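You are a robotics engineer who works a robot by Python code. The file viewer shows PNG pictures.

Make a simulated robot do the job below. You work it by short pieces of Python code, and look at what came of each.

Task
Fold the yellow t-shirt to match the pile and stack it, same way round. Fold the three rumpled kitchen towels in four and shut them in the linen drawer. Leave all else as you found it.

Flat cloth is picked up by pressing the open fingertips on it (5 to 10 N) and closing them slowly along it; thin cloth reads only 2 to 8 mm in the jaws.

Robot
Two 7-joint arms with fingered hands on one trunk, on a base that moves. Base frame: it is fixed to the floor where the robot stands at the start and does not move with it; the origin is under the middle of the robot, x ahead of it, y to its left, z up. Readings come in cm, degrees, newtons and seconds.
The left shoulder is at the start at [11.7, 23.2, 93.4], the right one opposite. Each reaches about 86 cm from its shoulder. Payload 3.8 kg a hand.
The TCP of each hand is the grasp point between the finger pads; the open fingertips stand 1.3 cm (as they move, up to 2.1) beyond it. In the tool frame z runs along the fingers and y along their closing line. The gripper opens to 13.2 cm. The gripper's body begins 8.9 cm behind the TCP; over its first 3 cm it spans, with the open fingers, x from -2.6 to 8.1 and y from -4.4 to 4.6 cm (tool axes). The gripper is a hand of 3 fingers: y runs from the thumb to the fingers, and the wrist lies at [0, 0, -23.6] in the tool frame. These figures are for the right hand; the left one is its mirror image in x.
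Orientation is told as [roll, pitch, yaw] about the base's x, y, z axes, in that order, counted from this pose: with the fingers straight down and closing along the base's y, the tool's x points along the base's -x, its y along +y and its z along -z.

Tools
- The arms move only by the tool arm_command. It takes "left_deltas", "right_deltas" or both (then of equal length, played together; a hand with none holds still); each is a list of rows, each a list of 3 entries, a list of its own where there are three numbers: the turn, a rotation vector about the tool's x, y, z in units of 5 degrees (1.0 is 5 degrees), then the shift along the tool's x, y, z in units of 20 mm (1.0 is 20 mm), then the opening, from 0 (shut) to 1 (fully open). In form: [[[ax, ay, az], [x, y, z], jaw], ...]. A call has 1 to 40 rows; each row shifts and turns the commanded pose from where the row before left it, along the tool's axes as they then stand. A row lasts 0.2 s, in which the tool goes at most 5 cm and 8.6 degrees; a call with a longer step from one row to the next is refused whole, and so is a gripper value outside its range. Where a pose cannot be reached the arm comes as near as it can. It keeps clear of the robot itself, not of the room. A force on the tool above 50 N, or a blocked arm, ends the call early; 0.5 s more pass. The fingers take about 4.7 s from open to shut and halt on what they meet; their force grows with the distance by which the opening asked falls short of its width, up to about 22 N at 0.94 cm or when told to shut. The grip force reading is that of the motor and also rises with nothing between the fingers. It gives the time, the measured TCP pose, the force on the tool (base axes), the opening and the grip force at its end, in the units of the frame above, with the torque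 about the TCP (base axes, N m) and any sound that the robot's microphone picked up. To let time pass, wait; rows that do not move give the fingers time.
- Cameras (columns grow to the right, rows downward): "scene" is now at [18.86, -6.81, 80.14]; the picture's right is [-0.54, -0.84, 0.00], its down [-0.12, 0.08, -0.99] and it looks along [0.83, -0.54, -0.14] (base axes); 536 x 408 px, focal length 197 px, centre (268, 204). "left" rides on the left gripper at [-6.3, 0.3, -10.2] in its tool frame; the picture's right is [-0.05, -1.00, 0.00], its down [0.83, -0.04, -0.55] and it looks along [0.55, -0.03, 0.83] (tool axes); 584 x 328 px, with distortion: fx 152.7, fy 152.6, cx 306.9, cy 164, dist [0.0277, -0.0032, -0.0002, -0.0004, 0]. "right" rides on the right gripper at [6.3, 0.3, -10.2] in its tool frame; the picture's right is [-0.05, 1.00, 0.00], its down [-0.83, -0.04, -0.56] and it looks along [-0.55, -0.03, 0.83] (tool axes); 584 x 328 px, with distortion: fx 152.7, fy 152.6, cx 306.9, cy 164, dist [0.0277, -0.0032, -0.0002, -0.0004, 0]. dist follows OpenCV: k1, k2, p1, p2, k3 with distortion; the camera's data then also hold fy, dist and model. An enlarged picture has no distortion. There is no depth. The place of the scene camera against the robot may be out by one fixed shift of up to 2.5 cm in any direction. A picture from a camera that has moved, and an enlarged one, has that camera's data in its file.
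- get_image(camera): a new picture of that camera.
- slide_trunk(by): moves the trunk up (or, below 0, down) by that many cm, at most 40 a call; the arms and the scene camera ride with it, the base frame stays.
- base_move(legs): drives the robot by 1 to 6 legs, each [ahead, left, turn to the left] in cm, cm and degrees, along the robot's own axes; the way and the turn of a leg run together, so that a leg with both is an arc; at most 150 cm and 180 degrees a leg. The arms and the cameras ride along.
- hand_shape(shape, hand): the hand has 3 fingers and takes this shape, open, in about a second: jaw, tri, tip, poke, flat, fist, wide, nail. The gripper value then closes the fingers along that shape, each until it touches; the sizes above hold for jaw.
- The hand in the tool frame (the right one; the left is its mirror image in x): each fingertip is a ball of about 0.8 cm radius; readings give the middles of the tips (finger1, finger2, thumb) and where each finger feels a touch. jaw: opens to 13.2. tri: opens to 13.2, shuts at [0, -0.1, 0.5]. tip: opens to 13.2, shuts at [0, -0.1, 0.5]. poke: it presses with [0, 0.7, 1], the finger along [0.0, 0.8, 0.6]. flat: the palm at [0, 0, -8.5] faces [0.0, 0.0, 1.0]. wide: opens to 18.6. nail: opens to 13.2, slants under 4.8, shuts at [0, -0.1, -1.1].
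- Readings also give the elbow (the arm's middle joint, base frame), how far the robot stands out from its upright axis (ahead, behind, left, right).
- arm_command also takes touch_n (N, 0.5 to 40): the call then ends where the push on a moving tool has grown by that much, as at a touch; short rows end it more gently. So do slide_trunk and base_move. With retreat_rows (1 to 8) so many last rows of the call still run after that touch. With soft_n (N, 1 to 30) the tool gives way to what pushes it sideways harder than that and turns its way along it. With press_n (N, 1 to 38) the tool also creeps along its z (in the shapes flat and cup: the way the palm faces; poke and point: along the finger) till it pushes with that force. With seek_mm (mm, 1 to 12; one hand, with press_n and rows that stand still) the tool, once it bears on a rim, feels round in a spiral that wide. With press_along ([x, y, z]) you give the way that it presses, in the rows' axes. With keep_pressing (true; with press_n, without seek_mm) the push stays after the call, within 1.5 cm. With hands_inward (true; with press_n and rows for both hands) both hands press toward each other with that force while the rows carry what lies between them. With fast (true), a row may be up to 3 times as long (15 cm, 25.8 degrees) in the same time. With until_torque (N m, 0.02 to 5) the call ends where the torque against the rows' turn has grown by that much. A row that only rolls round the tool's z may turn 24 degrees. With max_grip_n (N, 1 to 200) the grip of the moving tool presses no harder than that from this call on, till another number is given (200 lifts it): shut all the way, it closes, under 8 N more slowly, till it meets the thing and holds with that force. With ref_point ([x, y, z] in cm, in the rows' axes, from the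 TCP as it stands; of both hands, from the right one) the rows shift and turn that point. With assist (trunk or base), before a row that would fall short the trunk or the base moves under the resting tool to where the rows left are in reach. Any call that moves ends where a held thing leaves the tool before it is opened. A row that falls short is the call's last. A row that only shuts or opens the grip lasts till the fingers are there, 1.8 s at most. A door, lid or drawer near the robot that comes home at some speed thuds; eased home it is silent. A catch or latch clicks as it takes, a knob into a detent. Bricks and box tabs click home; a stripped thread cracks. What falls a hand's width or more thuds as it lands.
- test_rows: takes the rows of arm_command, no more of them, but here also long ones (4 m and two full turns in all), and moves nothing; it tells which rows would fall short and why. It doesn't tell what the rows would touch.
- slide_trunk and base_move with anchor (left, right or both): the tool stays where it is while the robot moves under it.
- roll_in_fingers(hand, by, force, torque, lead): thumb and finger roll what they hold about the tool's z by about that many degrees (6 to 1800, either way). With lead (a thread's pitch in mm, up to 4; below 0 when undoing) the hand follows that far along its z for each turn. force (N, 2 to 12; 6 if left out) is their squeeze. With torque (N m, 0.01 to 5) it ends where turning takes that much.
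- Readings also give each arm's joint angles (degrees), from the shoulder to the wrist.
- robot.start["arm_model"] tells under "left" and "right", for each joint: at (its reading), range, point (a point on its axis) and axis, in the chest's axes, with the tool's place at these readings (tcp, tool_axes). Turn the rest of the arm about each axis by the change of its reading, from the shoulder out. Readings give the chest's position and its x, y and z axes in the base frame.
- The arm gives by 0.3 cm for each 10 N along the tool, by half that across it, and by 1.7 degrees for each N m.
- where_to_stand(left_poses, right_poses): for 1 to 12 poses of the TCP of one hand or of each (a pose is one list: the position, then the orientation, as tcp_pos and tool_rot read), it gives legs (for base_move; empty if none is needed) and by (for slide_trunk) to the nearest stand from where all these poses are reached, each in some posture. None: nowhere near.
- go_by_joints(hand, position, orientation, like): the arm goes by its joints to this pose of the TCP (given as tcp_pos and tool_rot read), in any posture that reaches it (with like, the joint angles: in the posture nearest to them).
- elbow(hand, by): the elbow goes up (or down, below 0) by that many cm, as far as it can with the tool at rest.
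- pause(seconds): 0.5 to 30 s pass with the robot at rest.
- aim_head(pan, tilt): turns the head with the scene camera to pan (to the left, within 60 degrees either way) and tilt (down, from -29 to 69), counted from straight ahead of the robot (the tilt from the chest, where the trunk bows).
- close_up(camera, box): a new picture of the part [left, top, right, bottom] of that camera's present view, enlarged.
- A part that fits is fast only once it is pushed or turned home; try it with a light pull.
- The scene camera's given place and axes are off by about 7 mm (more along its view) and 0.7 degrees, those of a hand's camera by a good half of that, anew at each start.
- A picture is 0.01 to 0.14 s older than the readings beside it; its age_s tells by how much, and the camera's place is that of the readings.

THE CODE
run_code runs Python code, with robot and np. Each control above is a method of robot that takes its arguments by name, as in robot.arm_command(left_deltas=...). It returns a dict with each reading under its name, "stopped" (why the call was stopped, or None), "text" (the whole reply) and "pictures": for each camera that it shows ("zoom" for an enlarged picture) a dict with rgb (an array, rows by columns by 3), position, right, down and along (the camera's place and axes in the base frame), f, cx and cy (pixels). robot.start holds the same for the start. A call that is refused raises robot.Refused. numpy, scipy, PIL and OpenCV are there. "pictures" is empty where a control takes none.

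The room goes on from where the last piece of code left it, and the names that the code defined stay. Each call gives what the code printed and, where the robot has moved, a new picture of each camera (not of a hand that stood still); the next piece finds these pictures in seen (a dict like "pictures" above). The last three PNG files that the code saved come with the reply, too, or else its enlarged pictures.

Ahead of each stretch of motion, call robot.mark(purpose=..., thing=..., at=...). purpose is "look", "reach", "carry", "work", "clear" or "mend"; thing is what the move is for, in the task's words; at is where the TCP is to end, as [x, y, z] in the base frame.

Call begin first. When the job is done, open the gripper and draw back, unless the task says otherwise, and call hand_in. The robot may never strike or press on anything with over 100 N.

Request:
begin()

```text
The code runs in /workdir/runs/start0.
time_s: 0.0
left_tcp_pos: [43.73, -1.91, 88.43]
left_tool_rot: [0.1, 0.1, -0.4]
left_wrist_force: [0.0, 0.0, 0.0]
left_wrist_torque: [0.0, 0.0, 0.0]
left_gripper_width: 13.18
left_gripper_force: 0.1
left_shape: jaw
left_fingertips: [[-1.2, 7.47, 0.54], [1.22, 7.35, 0.47], [0.03, -7.46, 0.39]]
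left_joint angles: [149.8, 45.1, -76.3, 99.0, -63.3, 96.2, -1.6]
left_elbow: [40.5, 27.41, 107.59]
right_tcp_pos: [32.23, -29.22, 80.79]
right_tool_rot: [0.2, -0.2, 0.5]
right_wrist_force: [0.0, 0.0, 0.0]
right_wrist_torque: [0.0, 0.0, 0.0]
right_gripper_width: 13.18
right_gripper_force: 0.1
right_shape: jaw
right_fingertips: [[1.23, 7.38, 0.53], [-1.25, 7.41, 0.54], [0.04, -7.52, 0.35]]
right_joint angles: [42.7, 101.3, 26.6, 140.8, 119.2, -102.3, -23.3]
right_elbow: [18.7, -54.8, 96.58]
trunk travel left (down, up): [-21.7, 26.5]
robot x, y, heading: [0.05, 0.28, -0.1]
stands out: [53.0, 30.0, 33.0, 61.0]
chest position: [7.1, 0.01, 92.37]
chest axes: [[0.7967, 0.0, -0.6044], [0.0, 1.0, 0.0], [0.6044, 0.0, 0.7967]]
head pan, tilt: [-32.9, 8.3]
at 0 s; pictures: scene, right, left
```

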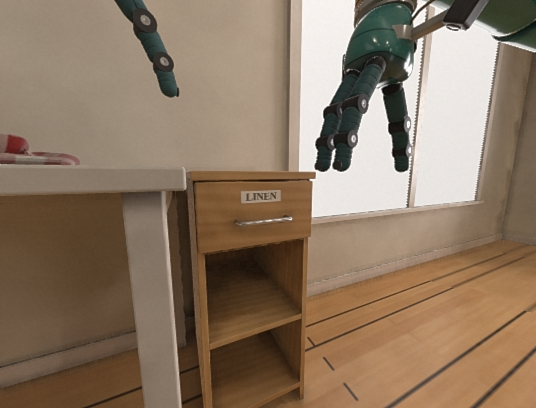

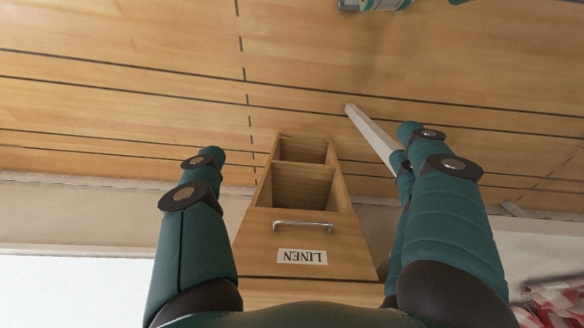

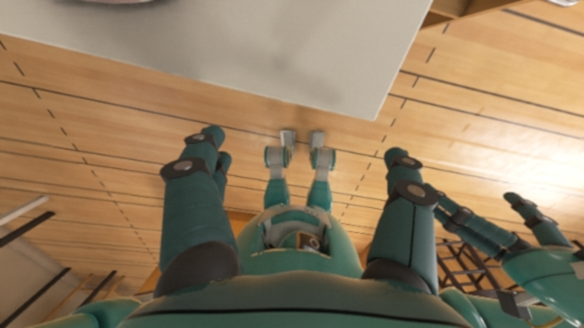

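```python
import json
for k,v in robot.start.items():
    if k=='pictures':
        for c,p in v.items():
            print(c,{a:(b if a!='rgb' else b.shape) for a,b in p.items()})
    elif k!='text':
        print(k,v)
print([m for m in dir(robot) if not m.startswith('_')])
```

```text
stopped None
time_s 0.0
left_tcp_pos [43.73, -1.91, 88.43]
left_tool_rot [0.1, 0.1, -0.4]
left_wrist_force [0.0, 0.0, 0.0]
left_wrist_torque [0.0, 0.0, 0.0]
left_gripper_width 13.18
left_gripper_force 0.1
left_shape jaw
left_fingertips [[-1.2, 7.47, 0.54], [1.22, 7.35, 0.47], [0.03, -7.46, 0.39]]
left_joint angles [149.8, 45.1, -76.3, 99.0, -63.3, 96.2, -1.6]
left_elbow [40.5, 27.41, 107.59]
right_tcp_pos [32.23, -29.22, 80.79]
right_tool_rot [0.2, -0.2, 0.5]
right_wrist_force [0.0, 0.0, 0.0]
right_wrist_torque [0.0, 0.0, 0.0]
right_gripper_width 13.18
right_gripper_force 0.1
right_shape jaw
right_fingertips [[1.23, 7.38, 0.53], [-1.25, 7.41, 0.54], [0.04, -7.52, 0.35]]
right_joint angles [42.7, 101.3, 26.6, 140.8, 119.2, -102.3, -23.3]
right_elbow [18.7, -54.8, 96.58]
trunk travel left (down, up) [-21.7, 26.5]
robot x, y, heading [0.05, 0.28, -0.1]
stands out [53.0, 30.0, 33.0, 61.0]
chest position [7.1, 0.01, 92.37]
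chest axes [[0.7967, 0.0, -0.6044], [0.0, 1.0, 0.0], [0.6044, 0.0, 0.7967]]
head pan, tilt [-32.9, 8.3]
scene {'position': array([18.86, -6.81, 80.14]), 'right': array([-0.5429, -0.8398,  0.    ]), 'down': array([-0.1217,  0.0787, -0.9894]), 'along': array([ 0.831 , -0.5371, -0.1449]), 'f': 197.2, 'cx': 268.0, 'cy': 204.0, 'age_s': 0.069, 'rgb': (408, 536, 3)}
right {'position': array([ 25.87, -29.  ,  90.93]), 'right': array([0.0432, 0.999 , 0.003 ]), 'down': array([ 0.83  , -0.0375,  0.5564]), 'along': array([ 0.556 , -0.0214, -0.8309]), 'f': 152.7, 'cx': 306.9, 'cy': 164.0, 'fy': 152.6, 'dist': array([ 0.0277, -0.0032, -0.0002, -0.0004,  0.    ]), 'model': 'radial', 'age_s': 0.066, 'rgb': (328, 584, 3)}
left {'position': array([50.  , -1.59, 98.6 ]), 'right': array([ 0.0457, -0.999 , -0.0024]), 'down': array([-0.8292, -0.0392,  0.5575]), 'along': array([-0.557 , -0.0235, -0.8302]), 'f': 152.7, 'cx': 306.9, 'cy': 164.0, 'fy': 152.6, 'dist': array([ 0.0277, -0.0032, -0.0002, -0.0004,  0.    ]), 'model': 'radial', 'age_s': 0.067, 'rgb': (328, 584, 3)}
arm_model {'left': {'at': [149.84, 45.1, -76.27, 99.01, -63.34, 96.18, -1.62], 'range': [[-66.0, 170.0], [-23.0, 147.0], [-147.0, 147.0], [2.0, 144.0], [-164.0, 164.0], [-115.0, 115.0], [-172.0, 172.0]], 'point': [[2.0, 17.39, 0.0], [3.02, 23.17, 3.63], [7.32, 25.31, 12.03], [17.41, 27.43, 32.32], [18.27, 18.16, 35.89], [17.33, -1.96, 37.86], [20.65, -1.95, 33.47]], 'axis': [[0.0, -0.9553, -0.2955], [-0.8646, -0.1485, 0.48], [-0.4439, -0.2214, -0.8683], [0.8958, -0.0845, -0.4365], [0.0465, 0.9942, -0.097], [0.797, 0.0216, 0.6036], [-0.6037, -0.0023, 0.7972]], 'slides': [False, False, False, False, False, False, False], 'tcp': [31.6, -1.9, 19.01], 'tool_axes': [[-0.7972, 0.0067, -0.6037], [0.004, 1.0, 0.0059], [0.6037, 0.0023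, -0.7972]]}, 'right': {'at': [42.67, 101.25, 26.64, 140.78, 119.16, -102.28, -23.29], 'range': [[-66.0, 170.0], [-23.0, 147.0], [-147.0, 147.0], [2.0, 144.0], [-164.0, 164.0], [-115.0, 115.0], [-172.0, 172.0]], 'point': [[2.0, -17.39, 0.0], [3.38, -24.13, 0.52], [4.06, -33.54, 2.66], [6.69, -54.81, 10.33], [9.26, -47.52, 16.64], [12.7, -29.31, 24.76], [16.04, -29.29, 20.39]], 'axis': [[0.0, -0.9553, 0.2955], [-0.7353, -0.2003, -0.6475], [0.0701, -0.9727, 0.2213], [-0.9323, 0.0151, 0.3615], [0.1701, 0.9, 0.4013], [0.7331, -0.3877, 0.5588], [0.6073, 0.0032, -0.7945]], 'slides': [False, False, False, False, False, False, False], 'tcp': [27.05, -29.24, 5.98], 'tool_axes': [[-0.7945, -0.0084, -0.6073], [-0.0086, 1.0, -0.0026], [0.6073, 0.0032, -0.7945]]}}
['Refused', 'start']
at 0 s; pictures: none, as the robot has not moved
```

```python
from PIL import Image
def show(r):
    print(r['text'])
robot.mark(purpose="look", thing="table with the t-shirt and towels", at=[43.7,-1.9,113])
r=robot.slide_trunk(by=25); show(r)
r=robot.aim_head(pan=15, tilt=30); show(r)
```

```text
time_s: 3.9
left_tcp_pos: [43.86, -1.91, 113.18]
left_tool_rot: [0.2, 0.4, -0.3]
left_wrist_force: [0.4, -0.2, -0.1]
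left_wrist_torque: [0.02, 0.06, 0.01]
left_gripper_width: 13.18
left_gripper_force: 0.1
left_shape: jaw
left_fingertips: [[-1.2, 7.47, 0.54], [1.22, 7.35, 0.47], [0.03, -7.46, 0.39]]
left_joint angles: [115.6, 33.9, -66.8, 82.1, -72.9, 102.5, -13.9]
left_elbow: [34.41, 25.5, 129.7]
right_tcp_pos: [32.36, -29.26, 105.66]
right_tool_rot: [0.2, 0.1, 0.4]
right_wrist_force: [0.4, -0.4, 0.4]
right_wrist_torque: [0.06, 0.05, 0.0]
right_gripper_width: 13.18
right_gripper_force: 0.0
right_shape: jaw
right_fingertips: [[1.23, 7.38, 0.53], [-1.25, 7.41, 0.54], [0.04, -7.52, 0.35]]
right_joint angles: [-5.7, 134.4, 24.1, 125.3, 127.7, -68.0, -48.3]
right_elbow: [9.81, -46.6, 138.79]
trunk travel left (down, up): [-46.7, 1.5]
robot x, y, heading: [0.06, 0.28, -0.1]
stands out: [53.0, 28.0, 32.0, 54.0]
chest position: [-0.46, -0.03, 117.2]
chest axes: [[0.9819, 0.0001, -0.1893], [-0.0001, 1.0, 0.0002], [0.1893, -0.0002, 0.9819]]
head pan, tilt: [-32.9, 8.3]
time_s: 5.4
left_tcp_pos: [43.79, -1.9, 113.34]
left_tool_rot: [0.2, 0.2, -0.4]
left_wrist_force: [0.2, -0.2, -0.1]
left_wrist_torque: [0.04, 0.03, 0.0]
left_gripper_width: 13.18
left_gripper_force: 0.0
left_shape: jaw
left_fingertips: [[-1.2, 7.47, 0.54], [1.22, 7.35, 0.47], [0.03, -7.46, 0.39]]
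left_joint angles: [115.8, 34.0, -66.8, 82.2, -72.9, 102.6, -13.9]
left_elbow: [34.29, 25.5, 129.77]
right_tcp_pos: [32.3, -29.21, 105.81]
right_tool_rot: [0.1, -0.1, 0.5]
right_wrist_force: [0.3, -0.1, -0.1]
right_wrist_torque: [0.02, 0.04, 0.0]
right_gripper_width: 13.18
right_gripper_force: 0.2
right_shape: jaw
right_fingertips: [[1.23, 7.38, 0.53], [-1.25, 7.41, 0.54], [0.04, -7.52, 0.35]]
right_joint angles: [-5.4, 134.3, 24.1, 125.3, 127.7, -68.2, -48.2]
right_elbow: [9.7, -46.61, 138.7]
trunk travel left (down, up): [-46.7, 1.5]
robot x, y, heading: [0.05, 0.28, -0.1]
stands out: [53.0, 28.0, 32.0, 54.0]
chest position: [-0.49, 0.0, 117.2]
chest axes: [[0.982, 0.0, -0.189], [0.0, 1.0, 0.0], [0.189, 0.0, 0.982]]
head pan, tilt: [15.0, 29.9]
at 5 s; pictures: scene, right, left
```

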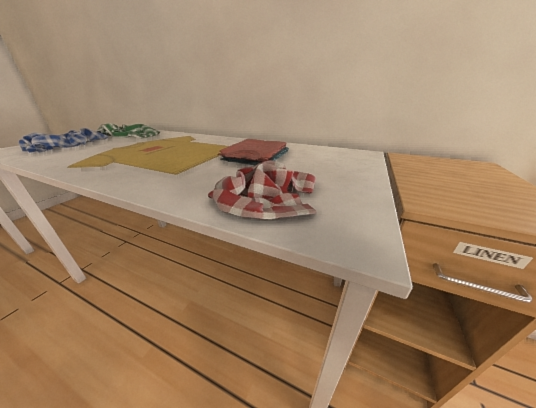

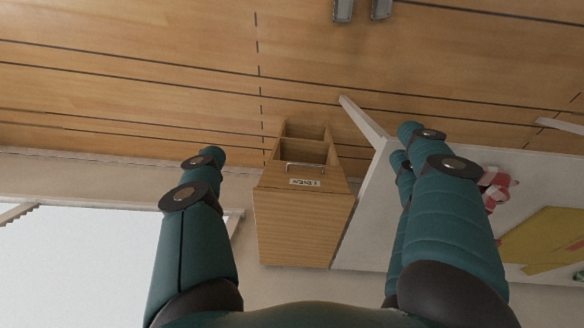

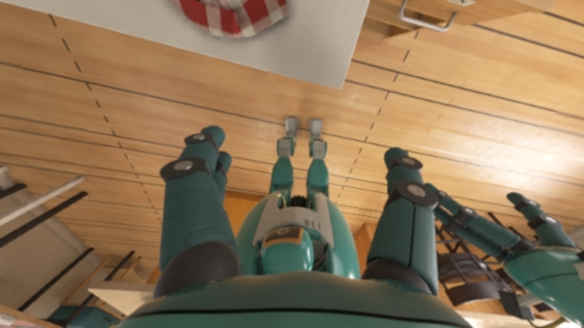

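```python
import cv2, pickle
from scipy.spatial.transform import Rotation as Rot
np.set_printoptions(precision=2, suppress=True, linewidth=160)
def cam(p): return {a:b for a,b in p.items() if a!='rgb'}
print(cam(seen['scene']))
S0=seen['scene']; R0=seen['right']; L0=seen['left']
def ray(p,u,v):
    fx=p['f']; fy=p.get('fy',fx)
    if 'dist' in p and p['dist'] is not None:
        K=np.array([[fx,0,p['cx']],[0,fy,p['cy']],[0,0,1.]])
        x,y=cv2.undistortPoints(np.array([[[u,v]]],float),K,np.array(p['dist'],float))[0,0]
    else:
        x=(u-p['cx'])/fx; y=(v-p['cy'])/fy
    d=np.array(p['along'])+x*np.array(p['right'])+y*np.array(p['down'])
    return np.array(p['position'],float), d/np.linalg.norm(d)
def hit(p,u,v,z):
    o,d=ray(p,u,v); return o+d*(z-o[2])/d[2]
def proj(p,P):
    P=np.atleast_2d(np.array(P,float))-np.array(p['position'])
    c=np.stack([P@np.array(p['right']),P@np.array(p['down']),P@np.array(p['along'])],1)
    x=c[:,0]/c[:,2]; y=c[:,1]/c[:,2]
    if 'dist' in p and p['dist'] is not None:
        k1,k2,p1,p2,k3=p['dist']; r2=x*x+y*y; g=1+k1*r2+k2*r2*r2+k3*r2**3
        x,y=x*g+2*p1*x*y+p2*(r2+2*x*x), y*g+p1*(r2+2*y*y)+2*p2*x*y
    u=p['f']*x+p['cx']; v=p.get('fy',p['f'])*y+p['cy']
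    bad=c[:,2]<=0.05*np.linalg.norm(c,axis=1)
    u[bad]=-1e4; v[bad]=-1e4
    return np.stack([u,v],1)
def tri(obs):
    A=np.zeros((3,3)); b=np.zeros(3); L=[]
    for p,u,v in obs:
        o,d=ray(p,u,v); M=np.eye(3)-np.outer(d,d); A+=M; b+=M@o; L.append((o,M))
    X=np.linalg.solve(A,b)
    return X,[round(float(np.linalg.norm(M@(X-o))),2) for o,M in L]
def save(img,name,s=1):
    im=Image.fromarray(np.asarray(img).astype(np.uint8))
    if s!=1: im=im.resize((int(im.width*s),int(im.height*s)),Image.LANCZOS)
    im.save(name)
z1=robot.close_up(camera='scene',box=[0,100,180,235])['pictures']['zoom']
z2=robot.close_up(camera='scene',box=[170,110,350,245])['pictures']['zoom']
z3=robot.close_up(camera='scene',box=[356,140,536,320])['pictures']['zoom']
print(cam(z1),z1['rgb'].shape)
print(tri([(S0,408,297),(L0,342,88),(robot.start['pictures']['scene'],186,190),(robot.start['pictures']['left'],376,120)]))
```

```text
{'position': array([ 22.29,   3.09, 103.23]), 'right': array([ 0.26, -0.97,  0.  ]), 'down': array([-0.48, -0.13, -0.87]), 'along': array([ 0.84,  0.22, -0.5 ]), 'f': 197.2, 'cx': 268.0, 'cy': 204.0, 'age_s': 0.087}
{'position': array([ 22.29,   3.09, 103.23]), 'right': array([ 0.26, -0.97,  0.  ]), 'down': array([-0.48, -0.13, -0.87]), 'along': array([ 0.84,  0.22, -0.5 ]), 'f': 587.3, 'cx': 798.0, 'cy': 312.7, 'age_s': 0.087} (408, 536, 3)
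(array([ 44.09, -11.16,  78.32]), [0.07, 0.32, 0.23, 0.25])
at 5 s; pictures: 005_zoom.png, 006_zoom.png, 007_zoom.png
```

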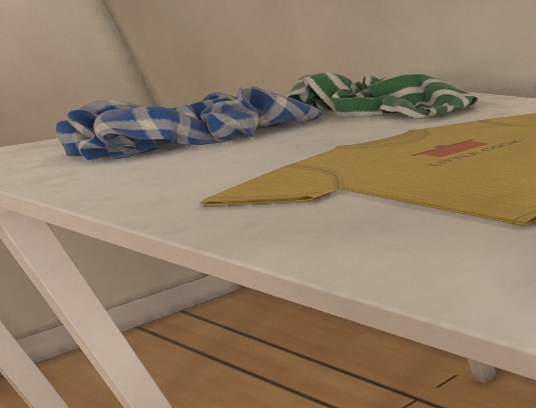

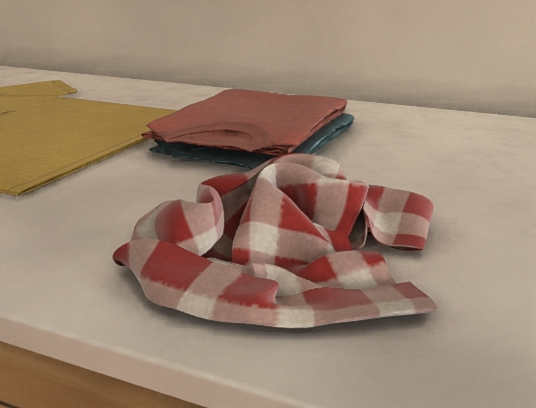

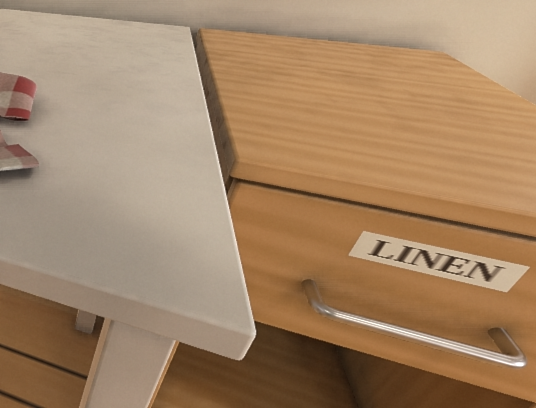

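```python
SS=robot.start['pictures']['scene']; LS=robot.start['pictures']['left']; RS=robot.start['pictures']['right']
def crop(p,box,s,name):
    im=Image.fromarray(p['rgb']).crop(box); im=im.resize((im.width*s,im.height*s),Image.BICUBIC); im.save(name)
def ortho(p,z,x0,x1,y0,y1,s=8,name=None,grid=10,H=None):
    # top view: x up, y to the left ; H: optional (origin, angle) frame
    xs=np.arange(x1,x0,-1/s)-0.5/s; ys=np.arange(y1,y0,-1/s)-0.5/s
    X,Y=np.meshgrid(xs,ys,indexing='ij')
    P=np.stack([X.ravel(),Y.ravel(),np.full(X.size,z)],1)
    if H is not None: P=H(P)
    uv=proj(p,P).astype(np.float32)
    img=cv2.remap(p['rgb'],uv[:,0].reshape(X.shape),uv[:,1].reshape(X.shape),cv2.INTER_CUBIC)
    if name:
        im=img.copy()
        if grid:
            ov=im.copy()
            for x in np.arange(np.ceil(x0/grid)*grid,x1,grid):
                r=int(round((x1-x)*s)); cv2.line(ov,(0,r),(im.shape[1],r),(0,255,255),1)
            for y in np.arange(np.ceil(y0/grid)*grid,y1,grid):
                c=int(round((y1-y)*s)); cv2.line(ov,(c,0),(c,im.shape[0]),(0,255,255),1)
            im=cv2.addWeighted(ov,0.35,im,0.65,0)
            for x in np.arange(np.ceil(x0/grid)*grid,x1,grid):
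                r=int(round((x1-x)*s)); cv2.putText(im,'%d'%x,(2,r-2),0,0.4,(0,255,255),1,cv2.LINE_AA)
            for y in np.arange(np.ceil(y0/grid)*grid,y1,grid):
                c=int(round((y1-y)*s)); cv2.putText(im,'%d'%y,(c+2,12),0,0.4,(0,255,255),1,cv2.LINE_AA)
        save(im,name)
    return img
print('top corner',tri([(z3,255,328),(SS,186,168.5),(L0,342,88),(LS,376,120)]))
print('handle L',tri([(z3,308,285),(SS,237,222)]),'R',tri([(z3,497,333),(SS,286,217)]))
print('cab top front L',tri([(z3,234,165),(SS,191,172)]))
ortho(S0,79.5,30,140,-60,190,s=5,name='o1.png')
```

```text
top corner (array([ 44.41, -10.83,  80.54]), [0.26, 0.84, 0.38, 0.76])
handle L (array([ 63.21, -25.96,  68.51]), [0.34, 0.34]) R (array([ 60.89, -39.58,  68.66]), [0.26, 0.26])
cab top front L (array([ 64.18, -15.9 ,  80.65]), [0.4, 0.4])
at 5 s; pictures: o1.png
```

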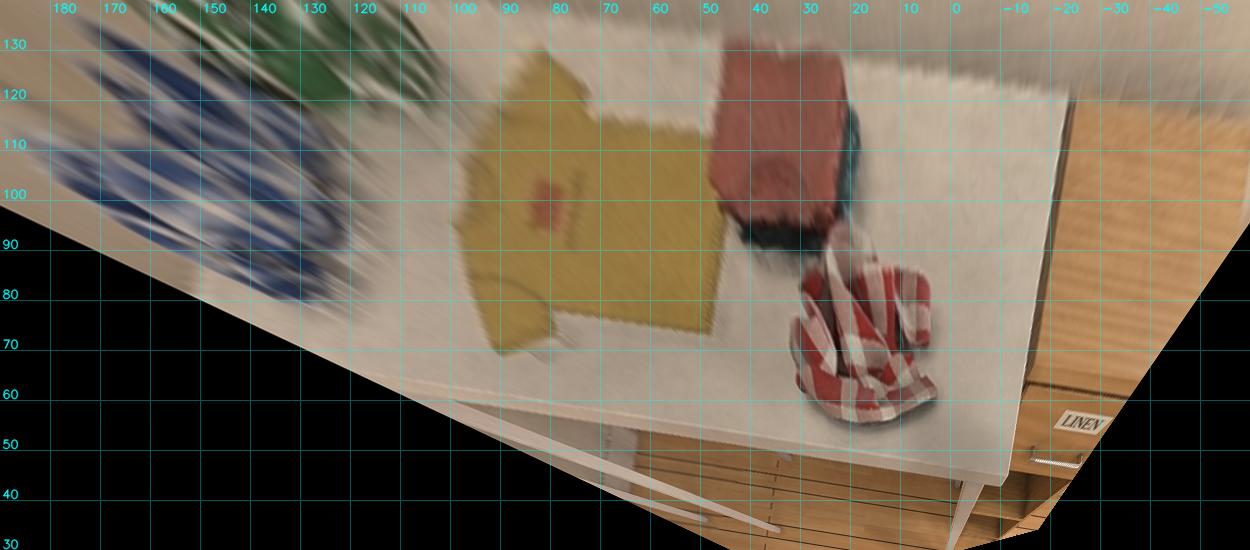

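```python
for uv in [(411,286),(300,252),(0,160),(386,153),(190,133)]:
    print(uv,hit(S0,*uv,80.5))
print(hit(z1,0,195,80.5),hit(z1,536,352,80.5),hit(z3,0,262,80.5),hit(z3,250,335,80.5),hit(z3,190,28,80.5))
z4=robot.close_up(camera='scene',box=[208,122,298,190])['pictures']['zoom']
z5=robot.close_up(camera='right',box=[440,140,584,300])['pictures']['zoom']
z6=robot.close_up(camera='left',box=[200,100,400,290])['pictures']['zoom']
```

```text
(411, 286) [ 44.1  -10.91  80.5 ]
(300, 252) [46.67  4.26 80.5 ]
(0, 160) [ 66.28 119.53  80.5 ]
(386, 153) [114.61 -23.32  80.5 ]
(190, 133) [132.58  82.49  80.5 ]
[ 62.85 112.26  80.5 ] [50.4  29.49 80.5 ] [45.86  4.24 80.5 ] [ 43.75 -10.66  80.5 ] [115.42 -22.47  80.5 ]
at 5 s; pictures: 008_zoom.png, 009_zoom.png, 010_zoom.png
```

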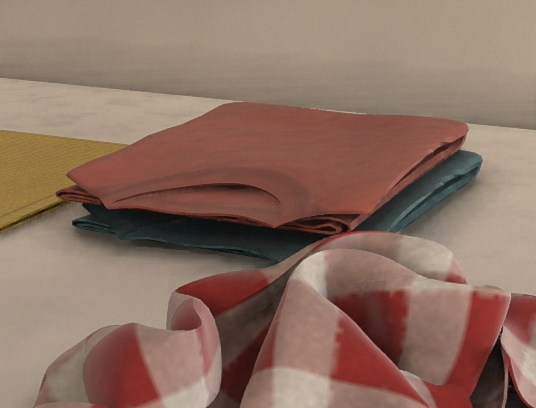

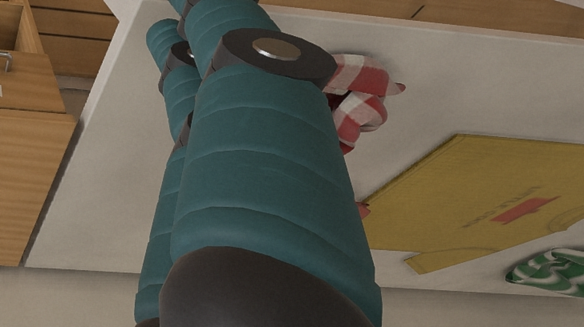

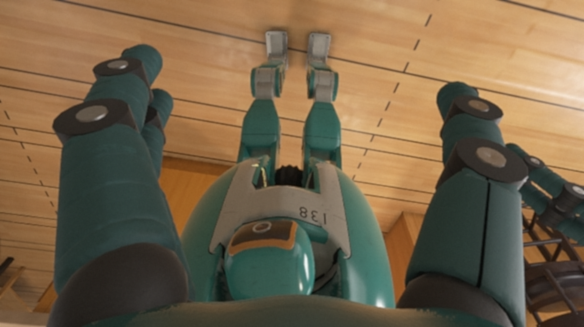

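```python
TH=np.radians(-9.2); O=np.array([44.1,-10.8]); ZT=80.5
def T2B(P):
    P=np.array(P,float); c,s=np.cos(TH),np.sin(TH); Q=P.copy()
    Q[...,0]=O[0]+c*P[...,0]-s*P[...,1]; Q[...,1]=O[1]+s*P[...,0]+c*P[...,1]; return Q
def B2T(P):
    P=np.array(P,float); c,s=np.cos(TH),np.sin(TH); Q=P.copy()
    x=P[...,0]-O[0]; y=P[...,1]-O[1]
    Q[...,0]=c*x+s*y; Q[...,1]=-s*x+c*y; return Q
ortho(S0,80.9,-10,85,-50,190,s=5,name='o1.png',H=T2B)
ortho(R0,80.9,-10,85,-50,190,s=5,name='o2.png',H=T2B)
print(B2T([0.05,0.28,0]))
print(B2T(tri([(z1,202,203),(z1,202,203)])[0]) if 0 else '')
for n,(p,u,v) in dict(hemnear=(z2,17,195),hemn2=(z5,456,135),hemfar=(z5,355,207),slv=(z5,418,274)).items(): print(n,B2T(hit(p,u,v,80.9)))
print(tri([(z2,17,195),(z5,456,135)]))
```

```text
[-45.25   3.89   0.  ]

hemnear [16.52 59.38 80.9 ]
hemn2 [15.6 60.4 80.9]
hemfar [36.3  60.13 80.9 ]
slv [61.59 98.38 80.9 ]
(array([67.13, 42.77, 82.37]), [0.17, 0.17])
at 5 s; pictures: o1.png, o2.png
```

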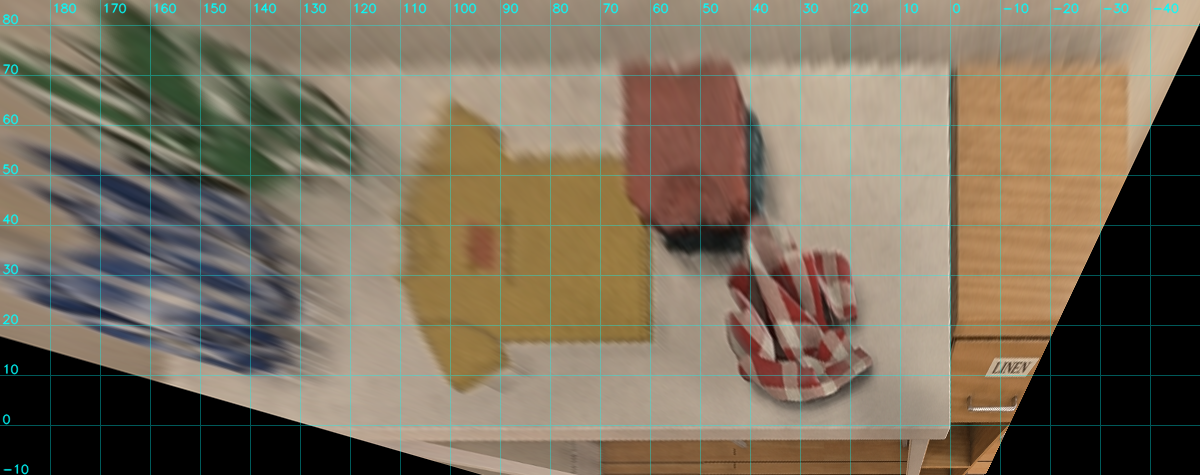

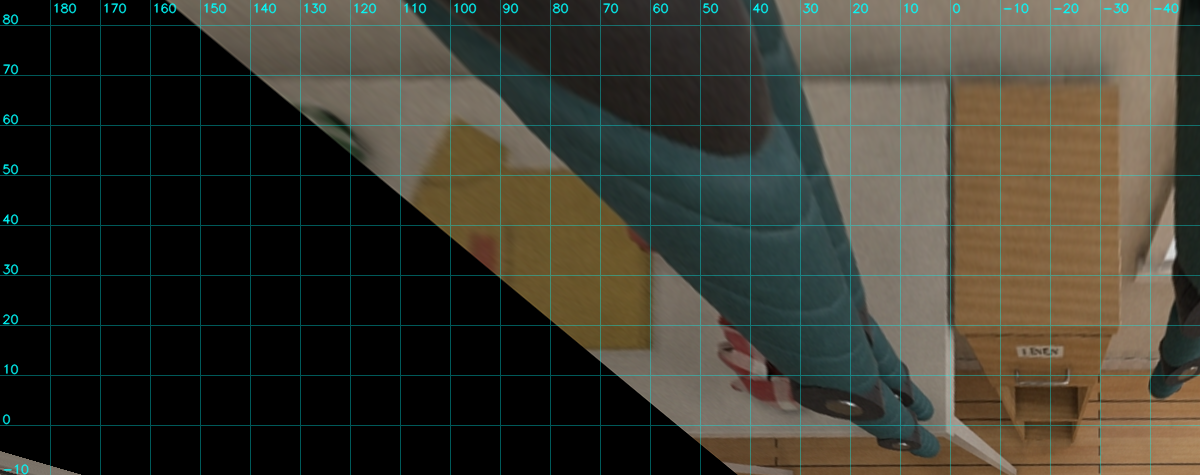

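```python
for nm,p,pts in [('L0',z6,[(276,32),(320,33),(276,75),(320,75)]),('R0',R0,[(343,22),(380,19)]),('LS',LS,[(287,131),(318,131)])]:
    for uv in pts: print(nm,uv,hit(p,*uv,2))
# knees, chest along rays
for nm,p,uv in [('knee L0',z6,(266,68)),('thigh top',z6,(262,100)),('pelvis',z6,(290,166)),('chest',z6,(290,187)),('head',z6,(262,222)),('kneeLS',LS,(275,146)),('chestLS',LS,(300,205))]:
    print(nm,[hit(p,*uv,z).round(1).tolist() for z in (40,50,60,70,80,90,100,110,120)])
AM=robot.start['arm_model']
R0T=np.diag([-1.,1,-1])
def rpy2R(rpy): return Rot.from_euler('xyz',rpy,degrees=True).as_matrix()@R0T
def R2rpy(R): return Rot.from_matrix(R@R0T.T).as_euler('xyz',degrees=True)
def rotm(a,t):
    x,y,z=a; c=np.cos(t); s=np.sin(t); C=1-c
    return np.array([[c+x*x*C,x*y*C-z*s,x*z*C+y*s],[y*x*C+z*s,c+y*y*C,y*z*C-x*s],[z*x*C-y*s,z*y*C+x*s,c+z*z*C]])
def fk_chest(h,q,full=False):
    m=AM[h]; R=np.eye(3); t=np.zeros(3); pts=[]; axs=[]
    for i in range(7):
        a=np.array(m['axis'][i]); a=a/np.linalg.norm(a); p=np.array(m['point'][i])
        pts.append(R@p+t); axs.append(R@a)
        Ri=rotm(a,np.radians(q[i]-m['at'][i]))
        t=R@(p-Ri@p)+t; R=R@Ri
    P=R@np.array(m['tcp'])+t; RR=R@np.array(m['tool_axes']).T
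    return (P,RR,np.array(pts),np.array(axs)) if full else (P,RR)
ST=r
for h in ('left','right'):
    P,RR,pts,_=fk_chest(h,ST[h+'_joint angles'],True); C=np.array(ST['chest axes']).T; c=np.array(ST['chest position'])
    print(h,C@P+c,ST[h+'_tcp_pos'],R2rpy(C@RR),ST[h+'_tool_rot'],'shoulder',C@pts[1]+c,C@pts[0]+c)
```

```text
L0 (276, 32) [11.22  9.69  2.  ]
L0 (320, 33) [ 11.71 -10.52   2.  ]
L0 (276, 75) [-10.65   9.95   2.  ]
L0 (320, 75) [ -9.59 -12.25   2.  ]
R0 (343, 22) [ 9.5  -8.26  2.  ]
R0 (380, 19) [ 9.37 11.59  2.  ]
LS (287, 131) [10.96 10.09  2.  ]
LS (318, 131) [ 11.94 -10.49   2.  ]
knee L0 [[10.8, 9.7, 40.0], [15.5, 8.4, 50.0], [20.2, 7.0, 60.0], [24.9, 5.7, 70.0], [29.6, 4.3, 80.0], [34.3, 3.0, 90.0], [39.0, 1.6, 100.0], [43.7, 0.3, 110.0], [48.4, -1.1, 120.0]]
thigh top [[-2.1, 11.6, 40.0], [4.1, 10.0, 50.0], [10.4, 8.5, 60.0], [16.6, 6.9, 70.0], [22.9, 5.3, 80.0], [29.1, 3.7, 90.0], [35.4, 2.1, 100.0], [41.6, 0.6, 110.0], [47.9, -1.0, 120.0]]
pelvis [[-35.7, 0.7, 40.0], [-25.4, 0.4, 50.0], [-15.2, 0.2, 60.0], [-4.9, -0.1, 70.0], [5.4, -0.4, 80.0], [15.6, -0.7, 90.0], [25.9, -0.9, 100.0], [36.2, -1.2, 110.0], [46.5, -1.5, 120.0]]
chest [[-49.5, 0.5, 40.0], [-37.6, 0.2, 50.0], [-25.7, -0.0, 60.0], [-13.8, -0.3, 70.0], [-1.8, -0.5, 80.0], [10.1, -0.8, 90.0], [22.0, -1.0, 100.0], [33.9, -1.2, 110.0], [45.9, -1.5, 120.0]]
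head [[-77.9, 14.7, 40.0], [-62.6, 12.8, 50.0], [-47.2, 10.8, 60.0], [-31.9, 8.9, 70.0], [-16.6, 6.9, 80.0], [-1.3, 5.0, 90.0], [14.0, 3.0, 100.0], [29.4, 1.1, 110.0], [44.7, -0.9, 120.0]]
kneeLS [[19.3, 10.8, 40.0], [24.5, 8.7, 50.0], [29.8, 6.6, 60.0], [35.0, 4.5, 70.0], [40.3, 2.3, 80.0], [45.5, 0.2, 90.0], [50.7, -1.9, 100.0], [56.0, -4.0, 110.0], [61.2, -6.1, 120.0]]
chestLS [[-17.3, -0.6, 40.0], [-5.8, -0.8, 50.0], [5.7, -1.0, 60.0], [17.2, -1.1, 70.0], [28.6, -1.3, 80.0], [40.1, -1.5, 90.0], [51.6, -1.6, 100.0], [63.1, -1.8, 110.0], [74.6, -1.9, 120.0]]
left [ 43.79  -1.86 113.36] [43.79, -1.9, 113.34] [ 0.22  0.16 -0.38] [0.2, 0.2, -0.4] shoulder [  3.8   23.43 119.22] [  1.47  17.39 116.82]
right [ 32.29 -29.21 105.8 ] [32.3, -29.21, 105.81] [ 0.19 -0.05  0.46] [0.1, -0.1, 0.5] shoulder [  1.29 -24.29 116.87] [  1.47 -17.39 116.82]
at 5 s; pictures: none, as the robot has not moved
```

```python
LOG=[]
def upd(r):
    global ST
    ST=r; LOG.append({k:v for k,v in r.items() if k!='pictures'}); return r
def brief(r=None):
    r=r or ST
    s='t=%.1f stop=%s'%(r['time_s'],r['stopped'])
    for h in ('left','right'):
        s+='\n %s T=%s rot=%s F=%s w=%.2f gf=%.1f q=%s'%(h[0],B2T(r[h+'_tcp_pos']).round(2).tolist(),r[h+'_tool_rot'],r[h+'_wrist_force'],r[h+'_gripper_width'],r[h+'_gripper_force'],r[h+'_joint angles'])
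    b=r['robot x, y, heading']; s+='\n base T=%s hd=%.1f'%(B2T([b[0],b[1],0])[:2].round(1).tolist(),b[2]-np.degrees(TH))
    print(s)
def leg_to(u,v,hd=0,frm=None):
    b=frm or ST['robot x, y, heading']; P=T2B([u,v,0]); h0=np.radians(b[2]); dth=np.radians(hd)+TH-h0
    d=np.array([[np.cos(h0),np.sin(h0)],[-np.sin(h0),np.cos(h0)]])@(P[:2]-np.array(b[:2]))
    if abs(dth)>1e-4:
        V=np.array([[np.sin(dth),-(1-np.cos(dth))],[1-np.cos(dth),np.sin(dth)]])/dth
        d=np.linalg.solve(V,d)
    return [float(d[0]),float(d[1]),float(np.degrees(dth))]
lg=leg_to(-24,84); print(lg)
robot.mark(purpose="reach", thing="yellow t-shirt", at=T2B([20,82,113]).tolist())
upd(robot.base_move(legs=[lg])); print(ST['text'])
upd(robot.aim_head(pan=0,tilt=42)); brief()
```

```text
[27.571497484556588, 78.24893593212657, -9.1]
time_s: 12.7
left_tcp_pos: [76.55, 68.11, 113.47]
left_tool_rot: [0.2, 0.1, -9.4]
left_wrist_force: [0.1, -0.2, -0.2]
left_wrist_torque: [0.03, 0.02, 0.01]
left_gripper_width: 13.18
left_gripper_force: 0.0
left_shape: jaw
left_fingertips: [[-1.2, 7.47, 0.54], [1.22, 7.35, 0.47], [0.03, -7.46, 0.39]]
left_joint angles: [115.9, 34.0, -66.7, 82.2, -72.9, 102.6, -13.8]
left_elbow: [71.59, 96.61, 129.82]
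right_tcp_pos: [60.84, 42.95, 105.8]
right_tool_rot: [0.1, -0.1, -8.6]
right_wrist_force: [-0.2, 0.2, 0.2]
right_wrist_torque: [-0.02, -0.03, 0.0]
right_gripper_width: 13.18
right_gripper_force: 0.0
right_shape: jaw
right_fingertips: [[1.23, 7.38, 0.53], [-1.25, 7.41, 0.54], [0.04, -7.52, 0.35]]
right_joint angles: [-5.2, 134.2, 24.0, 125.5, 127.6, -68.2, -48.0]
right_elbow: [35.91, 29.3, 138.7]
trunk travel left (down, up): [-46.8, 1.4]
robot x, y, heading: [33.41, 76.76, -9.2]
stands out: [53.0, 28.0, 32.0, 54.0]
chest position: [33.14, 76.95, 117.21]
chest axes: [[0.9698, -0.1547, -0.1884], [0.1576, 0.9875, 0.0003], [0.186, -0.0299, 0.9821]]
head pan, tilt: [15.0, 29.9]
t=13.9 stop=None
 l T=[19.46, 83.11, 113.43] rot=[0.2, 0.1, -9.4] F=[0.1, -0.1, -0.2] w=13.18 gf=0.0 q=[115.9, 34.0, -66.7, 82.2, -72.9, 102.6, -13.8]
 r T=[7.96, 55.78, 105.79] rot=[0.1, -0.1, -8.6] F=[-0.1, 0.2, 0.0] w=13.18 gf=0.2 q=[-5.2, 134.2, 24.0, 125.5, 127.6, -68.2, -48.0]
 base T=[-24.6, 84.7] hd=0.0
at 14 s; pictures: scene, right, left
```

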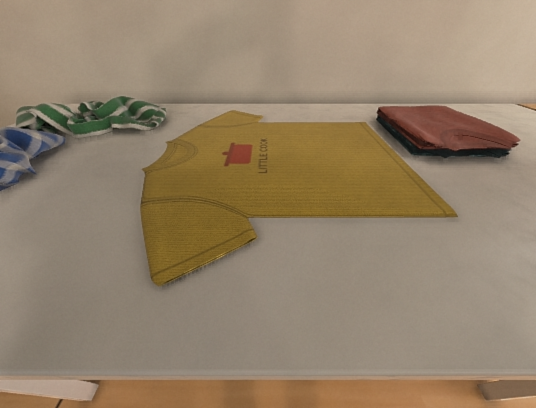

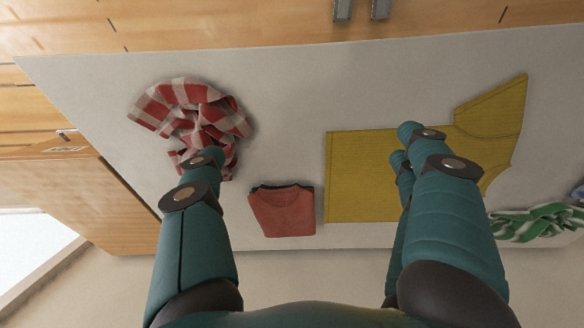

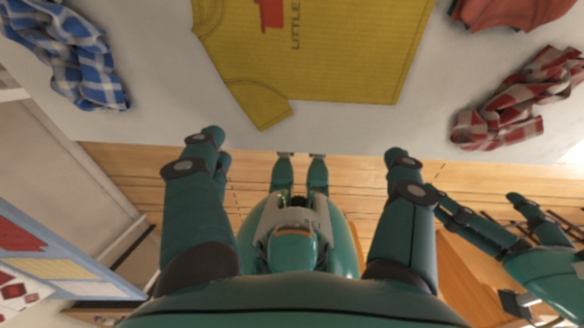

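```python
S1=seen['scene']; R1=seen['right']; L1=seen['left']
print(B2T(S1['position']),S1['along'])
def zoom(c,box):
    return robot.close_up(camera=c,box=[int(b) for b in box])['pictures']['zoom']
a=ortho(S1,80.9,-5,75,20,130,s=7,name='a.png',H=T2B)
b=ortho(R1,80.9,-5,75,20,130,s=7,name='b.png',H=T2B)
c=ortho(L1,80.9,-5,75,20,130,s=7,name='c.png',H=T2B)
print('hem near',[B2T(tri([(S1,457,216),(R1,326,131),(L1,395,104)])[0]),tri([(S1,457,216),(R1,326,131),(L1,395,104)])[1]])
print('sleeve tip',[B2T(tri([(S1,157,286),(R1,528,72),(L1,261,131)])[0]),tri([(S1,157,286),(R1,528,72),(L1,261,131)])[1]])
print('hem far',B2T(tri([(S1,365,122),(R1,324,222)])[0]))
```

```text
[ -2.7   84.97 100.82] [ 0.73 -0.12 -0.67]
hem near [array([16.37, 59.75, 81.11]), [0.7, 0.82, 0.89]]
sleeve tip [array([ 6.71, 96.79, 80.85]), [0.27, 1.42, 1.22]]
hem far [48.93 60.19 82.45]
at 14 s; pictures: a.png, b.png, c.png
```

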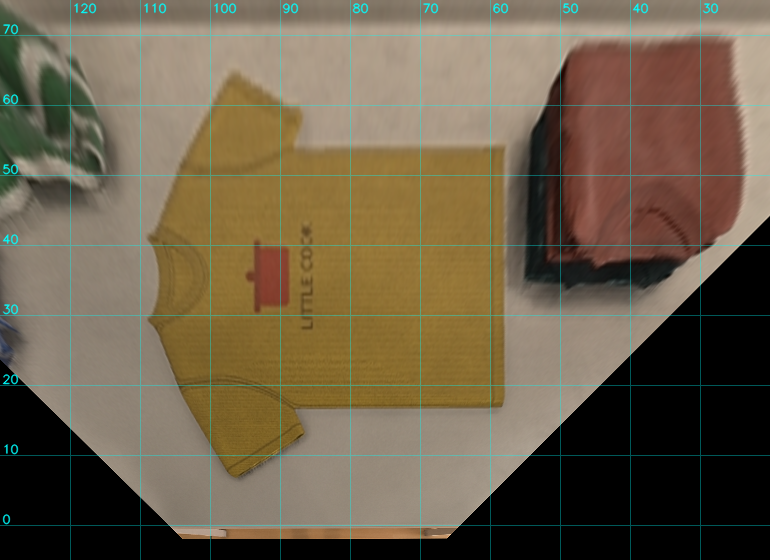

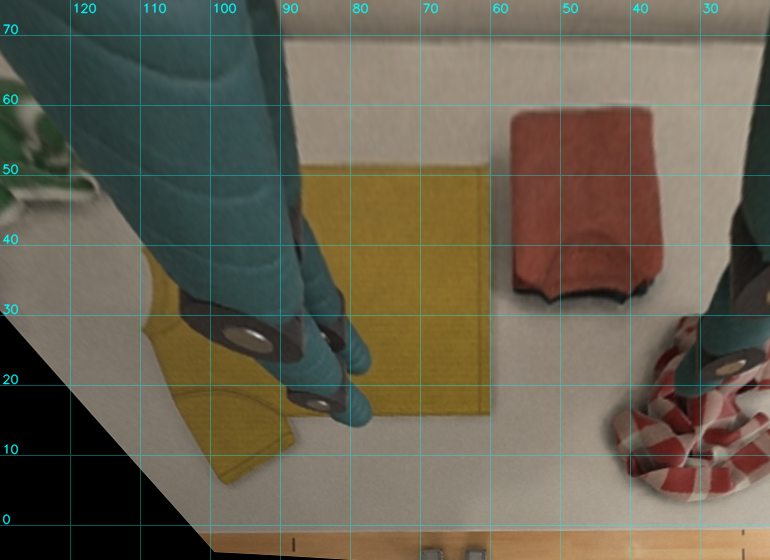

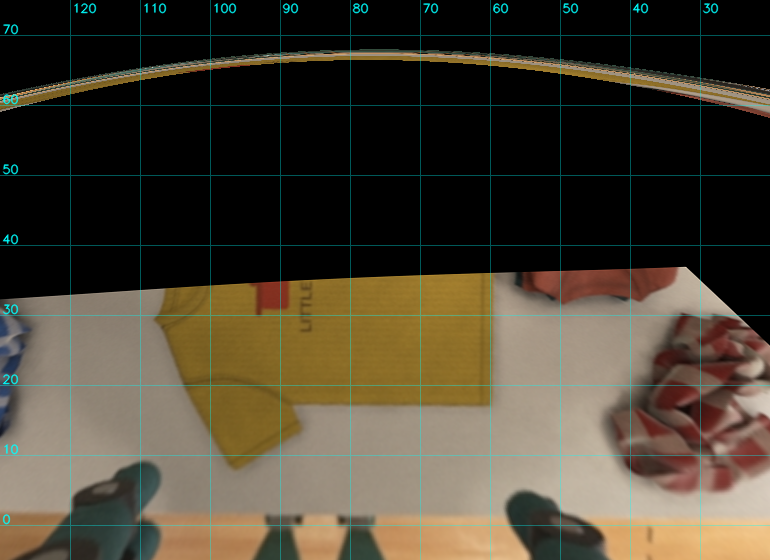

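```python
za=zoom('right',[225,170,345,240]); zb=zoom('scene',[370,75,530,195]); zc=zoom('scene',[130,170,290,295])
```

```text
at 14 s; pictures: 014_zoom.png, 015_zoom.png, 016_zoom.png
```

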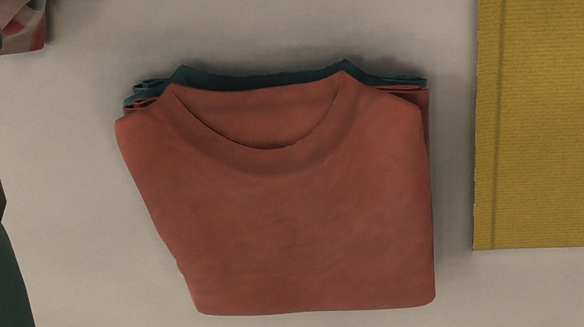

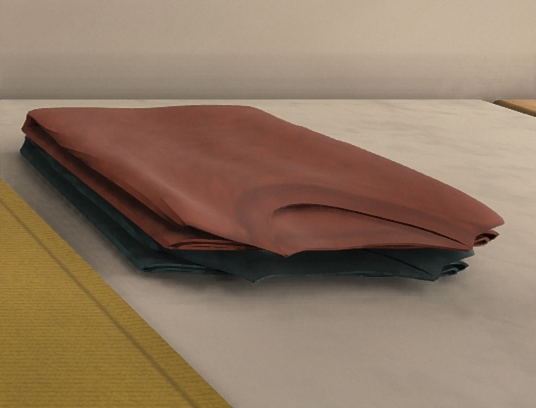

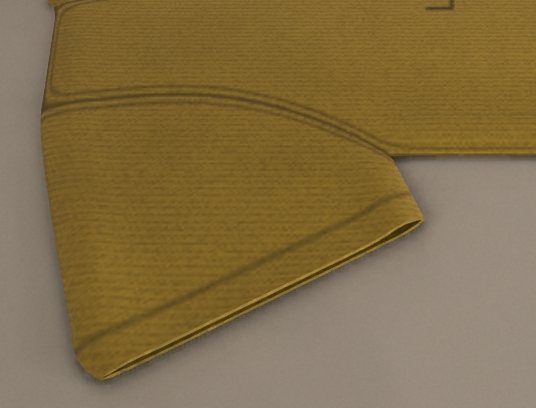

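```python
from scipy.optimize import least_squares
from scipy.spatial.transform import Slerp
from scipy.interpolate import PchipInterpolator
def Rz(d): return rotm((0,0,1),np.radians(d))
def Ry(d): return rotm((0,1,0),np.radians(d))
def Rx(d): return rotm((1,0,0),np.radians(d))
def ori(yaw,fwd=0,side=0):
    "tool axes in the base frame; yaw, lean forward (+u), lean to +v, counted in the table frame"
    a=np.radians([side,-fwd,0.]); return Rz(np.degrees(TH))@Rot.from_rotvec(a).as_matrix()@Rz(yaw)@R0T
def pose(h,r=None):
    r=r or ST; return np.array(r[h+'_tcp_pos'],float), rpy2R(r[h+'_tool_rot'])
def chest(r=None):
    r=r or ST; return np.array(r['chest position']),np.array(r['chest axes']).T
def ik(h,P,R,q0,ch=None,w=0.02,qp=None):
    c,C=ch or chest(); Pc=C.T@(np.array(P)-c); Rc=C.T@R
    rg=np.array(AM[h]['range']); lo,hi=rg[:,0]+1,rg[:,1]-1; mid=(lo+hi)/2; half=(hi-lo)/2
    q0=np.clip(q0,lo+.01,hi-.01)
    def f(q):
        p,RR=fk_chest(h,q)
        return np.concatenate([p-Pc,Rot.from_matrix(RR@Rc.T).as_rotvec()*30,w*3*((q-mid)/half)**3,w*0.02*(q-q0)])
    s=least_squares(f,q0,bounds=(lo,hi),xtol=1e-5,ftol=1e-6,max_nfev=60)
    return s.x,float(np.linalg.norm(s.fun[:6]))
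def elb(h,q,ch=None):
    c,C=ch or chest(); return B2T(C@fk_chest(h,q,True)[2][3]+c)
QN=np.array([60,50,-50,90,-60,70,0.])
def ikpath(h,wps,q0=QN,ch=None):
    q=np.array(q0,float)
    for p,R in wps:
        q,e=ik(h,T2B(p),R,q,ch); print(h[0],np.round(p,1),'q',q.round(0),'err %.2f'%e,'elbow',elb(h,q,ch).round(0))
    return q
ikpath('right',[((18,64,90),ori(180)),((18,64,82),ori(180)),((12,64,105),ori(180,10,10)),((7,64,126),ori(180,20,20)),((25,64,108),ori(180,30,10)),((46,64,89),ori(180,35)),((38,64,84),ori(180,30))])
ikpath('left',[((9.5,96,90),ori(0)),((9.5,96,82),ori(0)),((8,96,110),ori(0,10,-10)),((7,96,134),ori(0,20,-20)),((25,96,117),ori(0,30,-10)),((46,96,98),ori(0,35)),((29,96,84),ori(0,30))],ST['left_joint angles'])
print('pile',[B2T(tri([(za,*a),(zb,*b)])[0]) for a,b in [((436,300),(27,112)),((200,313),(258,107)),((342,70),(287,255)),((170,82),(472,248)),((115,121),(505,222))]])
```

```text
r [18 64 90] q [ 86.  68. -79. 114. -91.  78. -25.] err 0.00 elbow [  3.  39. 120.]
r [18 64 82] q [ 81.  63. -86. 110. -99.  70. -24.] err 0.00 elbow [  4.  40. 116.]
r [ 12  64 105] q [ 98.  90. -69. 134. -76.  75. -22.] err 0.00 elbow [ -6.  34. 128.]
r [  7  64 126] q [116.  99. -50. 124. -51.  89. -24.] err 0.00 elbow [-12.  33. 132.]
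r [ 25  64 108] q [ 97.  83. -69. 123. -96.  69. -24.] err 0.00 elbow [ -3.  35. 127.]
r [46 64 89] q [  89.   49.  -86.   71. -116.   50.  -35.] err 0.00 elbow [  9.  47. 117.]
r [38 64 84] q [  84.   55.  -87.   88. -122.   53.  -23.] err 0.00 elbow [  7.  44. 115.]
l [ 9.5 96.  90. ] q [ 96.  56. -88. 127. -93.  75.   2.] err 0.00 elbow [  7. 125. 122.]
l [ 9.5 96.  82. ] q [  89.   51.  -94.  123. -105.   70.    3.] err 0.00 elbow [  8. 124. 117.]
l [  8  96 110] q [115.  73. -71. 135. -70.  78.  -1.] err 0.00 elbow [  0. 130. 132.]
l [  7  96 134] q [137.  76. -59. 110. -52.  94. -11.] err 0.00 elbow [ -5. 129. 139.]
l [ 25  96 117] q [119.  68. -76. 113. -87.  76. -16.] err 0.00 elbow [  2. 127. 133.]
l [46 96 98] q [ 103.   40.  -90.   69. -108.   58.  -30.] err 0.00 elbow [ 11. 116. 122.]
l [29 96 84] q [  89.   48.  -94.  106. -131.   65.    2.] err 0.00 elbow [  9. 122. 116.]
pile [array([51.1 , 57.11, 85.42]), array([51.35, 39.66, 85.76]), array([29.45, 51.95, 84.5 ]), array([29.92, 41.86, 84.62]), array([32.5 , 38.02, 84.97])]
at 14 s; pictures: none, as the robot has not moved
```

```python
JAW={'left':1.0,'right':1.0}
def mkrows(P0,R0_,Ps,Rs,Js):
    rows=[]; p,R=P0,R0_
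    for P,RR,j in zip(Ps,Rs,Js):
        rows.append([(Rot.from_matrix(R.T@RR).as_rotvec()*180/np.pi/5).round(5).tolist(),(R.T@(P-p)/2).round(5).tolist(),float(round(j,4))]); p,R=P,RR
    return rows
def plan(wp,speed=3.0,rspeed=6.0,n=None,start=None,ease=True,jstep=False):
    """wp: {hand:[(posT or None, R or None, opening cm or None),...]} same count for both hands. Smooth path through them."""
    hs=list(wp); K=len(wp[hs[0]]); D={}
    seg=np.zeros(K)
    for h in hs:
        P0,RR0=(start or {}).get(h) or pose(h); Ps=[P0]; Rs=[RR0]; Js=[JAW[h]]
        for w in wp[h]:
            w=list(w)+[None]*(3-len(w))
            Ps.append(Ps[-1] if w[0] is None else T2B(w[0])); Rs.append(Rs[-1] if w[1] is None else w[1]); Js.append(Js[-1] if w[2] is None else w[2]/13.2)
        D[h]=(np.array(Ps),Rs,np.array(Js))
        for k in range(K):
            seg[k]=max(seg[k],np.linalg.norm(Ps[k+1]-Ps[k])/speed,np.degrees(Rot.from_matrix(Rs[k].T@Rs[k+1]).magnitude())/rspeed,0.3)
    t=np.concatenate([[0],np.cumsum(seg)]); N=n or max(1,int(np.ceil(t[-1]+(2 if ease else 0))))
    while True:
        w=np.ones(N)
        if ease and N>=4: w[0]=w[-1]=0.35; w[1]=w[-2]=0.75
        ts=np.clip(np.cumsum(w)/w.sum()*t[-1],0,t[-1]); out={}; ok=True
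        for h in hs:
            Ps,Rs,Js=D[h]
            pp=PchipInterpolator(t,Ps)(ts); rr=Slerp(t,Rot.from_matrix(Rs))(ts).as_matrix()
            jj=Js[np.clip(np.searchsorted(t,ts-1e-9),1,K)]
            rows=mkrows(Ps[0],Rs[0],pp,rr,jj); out[h+'_deltas']=rows
            if max(np.linalg.norm(x[0]) for x in rows)*5>8.5 or max(np.linalg.norm(x[1]) for x in rows)*2>4.9: ok=False
        if ok: return out
        N+=1
def run(rows,**kw):
    N=len(next(iter(rows.values())))
    nch=int(np.ceil(N/40)); cuts=np.linspace(0,N,nch+1).astype(int)
    for a,b in zip(cuts[:-1],cuts[1:]):
        upd(robot.arm_command(**{k:v[a:b] for k,v in rows.items()},**kw))
        for k,v in rows.items(): JAW[k.split('_')[0]]=v[b-1][2]
        if ST['stopped']: print('STOPPED',ST['stopped']); break
    return ST
def extra(r=None):
    r=r or ST
    ks=set(k for k in r)
    for l in r['text'].split('\n'):
        if not any(l.startswith(x) for x in ('time_s','left_tcp','left_tool','left_wrist','left_gripper','left_shape','left_fingertips','left_joint','left_elbow','right_tcp','right_tool','right_wrist','right_gripper','right_shape','right_fingertips','right_joint','right_elbow','trunk travel','robot x','stands out','chest ','head pan')): print('  |',l)
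def test(rows):
    N=len(next(iter(rows.values())))
    if N>40:
        k=int(np.ceil(N/40)); rr={}
        for key,v in rows.items():
            p=np.zeros(3); R=np.eye(3); Ps=[];Rs=[];Js=[]
            for i,x in enumerate(v):
                p=p+R@np.array(x[1])*2; R=R@Rot.from_rotvec(np.radians(np.array(x[0])*5)).as_matrix()
                if i%k==k-1 or i==N-1: Ps.append(p);Rs.append(R);Js.append(x[2])
            rr[key]=mkrows(np.zeros(3),np.eye(3),Ps,Rs,Js)
        rows=rr
    t=robot.test_rows(**rows); print('TEST',N,t['text']); return t
def mark(p,thing,atT): robot.mark(purpose=p,thing=thing,at=[round(float(x),1) for x in T2B(atT)])
rows=plan({'left':[((10.5,95,93),ori(10),5.2)]},speed=2.2)
test(rows)
mark('reach','yellow t-shirt, near sleeve',(10.5,95,93))
run(rows); brief(); extra()
mark('reach','yellow t-shirt, hem corner',(18,64,96))
try:
    upd(robot.go_by_joints(hand='right',position=T2B((18,64,96)).tolist(),orientation=R2rpy(ori(180)).tolist(),like=[90,72,-77,120,-85,80,-25])); brief(); extra()
except robot.Refused as e: print('refused',e)
```

```text
TEST 14 every row is in reach
left fingertips at the last pose, as now bent (base frame): [[70.7, 88.7, 92.5], [68.3, 88.7, 92.5], [69.7, 73.8, 92.6]]
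t=17.1 stop=None
 l T=[10.42, 95.01, 92.97] rot=[-0.1, -0.1, 0.6] F=[0.0, -0.2, -0.1] w=5.26 gf=0.0 q=[93.6, 54.7, -78.4, 125.3, -90.3, 82.2, 10.1]
 r T=[7.97, 55.78, 105.79] rot=[0.2, -0.1, -8.6] F=[0.1, 0.1, -0.1] w=13.18 gf=0.0 q=[-5.5, 134.3, 24.0, 125.5, 127.6, -68.0, -48.1]
 base T=[-24.6, 84.7] hd=0.0
  | left joints allow a turn about the tool's z of: [180.0, -160.0]
t=23.4 stop=None
 l T=[10.44, 95.01, 92.99] rot=[-0.1, -0.1, 0.6] F=[0.1, -0.1, -0.2] w=5.26 gf=0.0 q=[93.3, 54.6, -78.4, 125.1, -90.3, 82.3, 9.9]
 r T=[18.02, 64.06, 95.98] rot=[-0.2, -0.1, 170.6] F=[0.1, 0.1, 0.4] w=13.21 gf=0.2 q=[89.9, 70.0, -73.8, 114.3, -84.7, 84.4, -25.9]
 base T=[-24.6, 84.7] hd=0.0
at 23 s; pictures: scene, right, left
```

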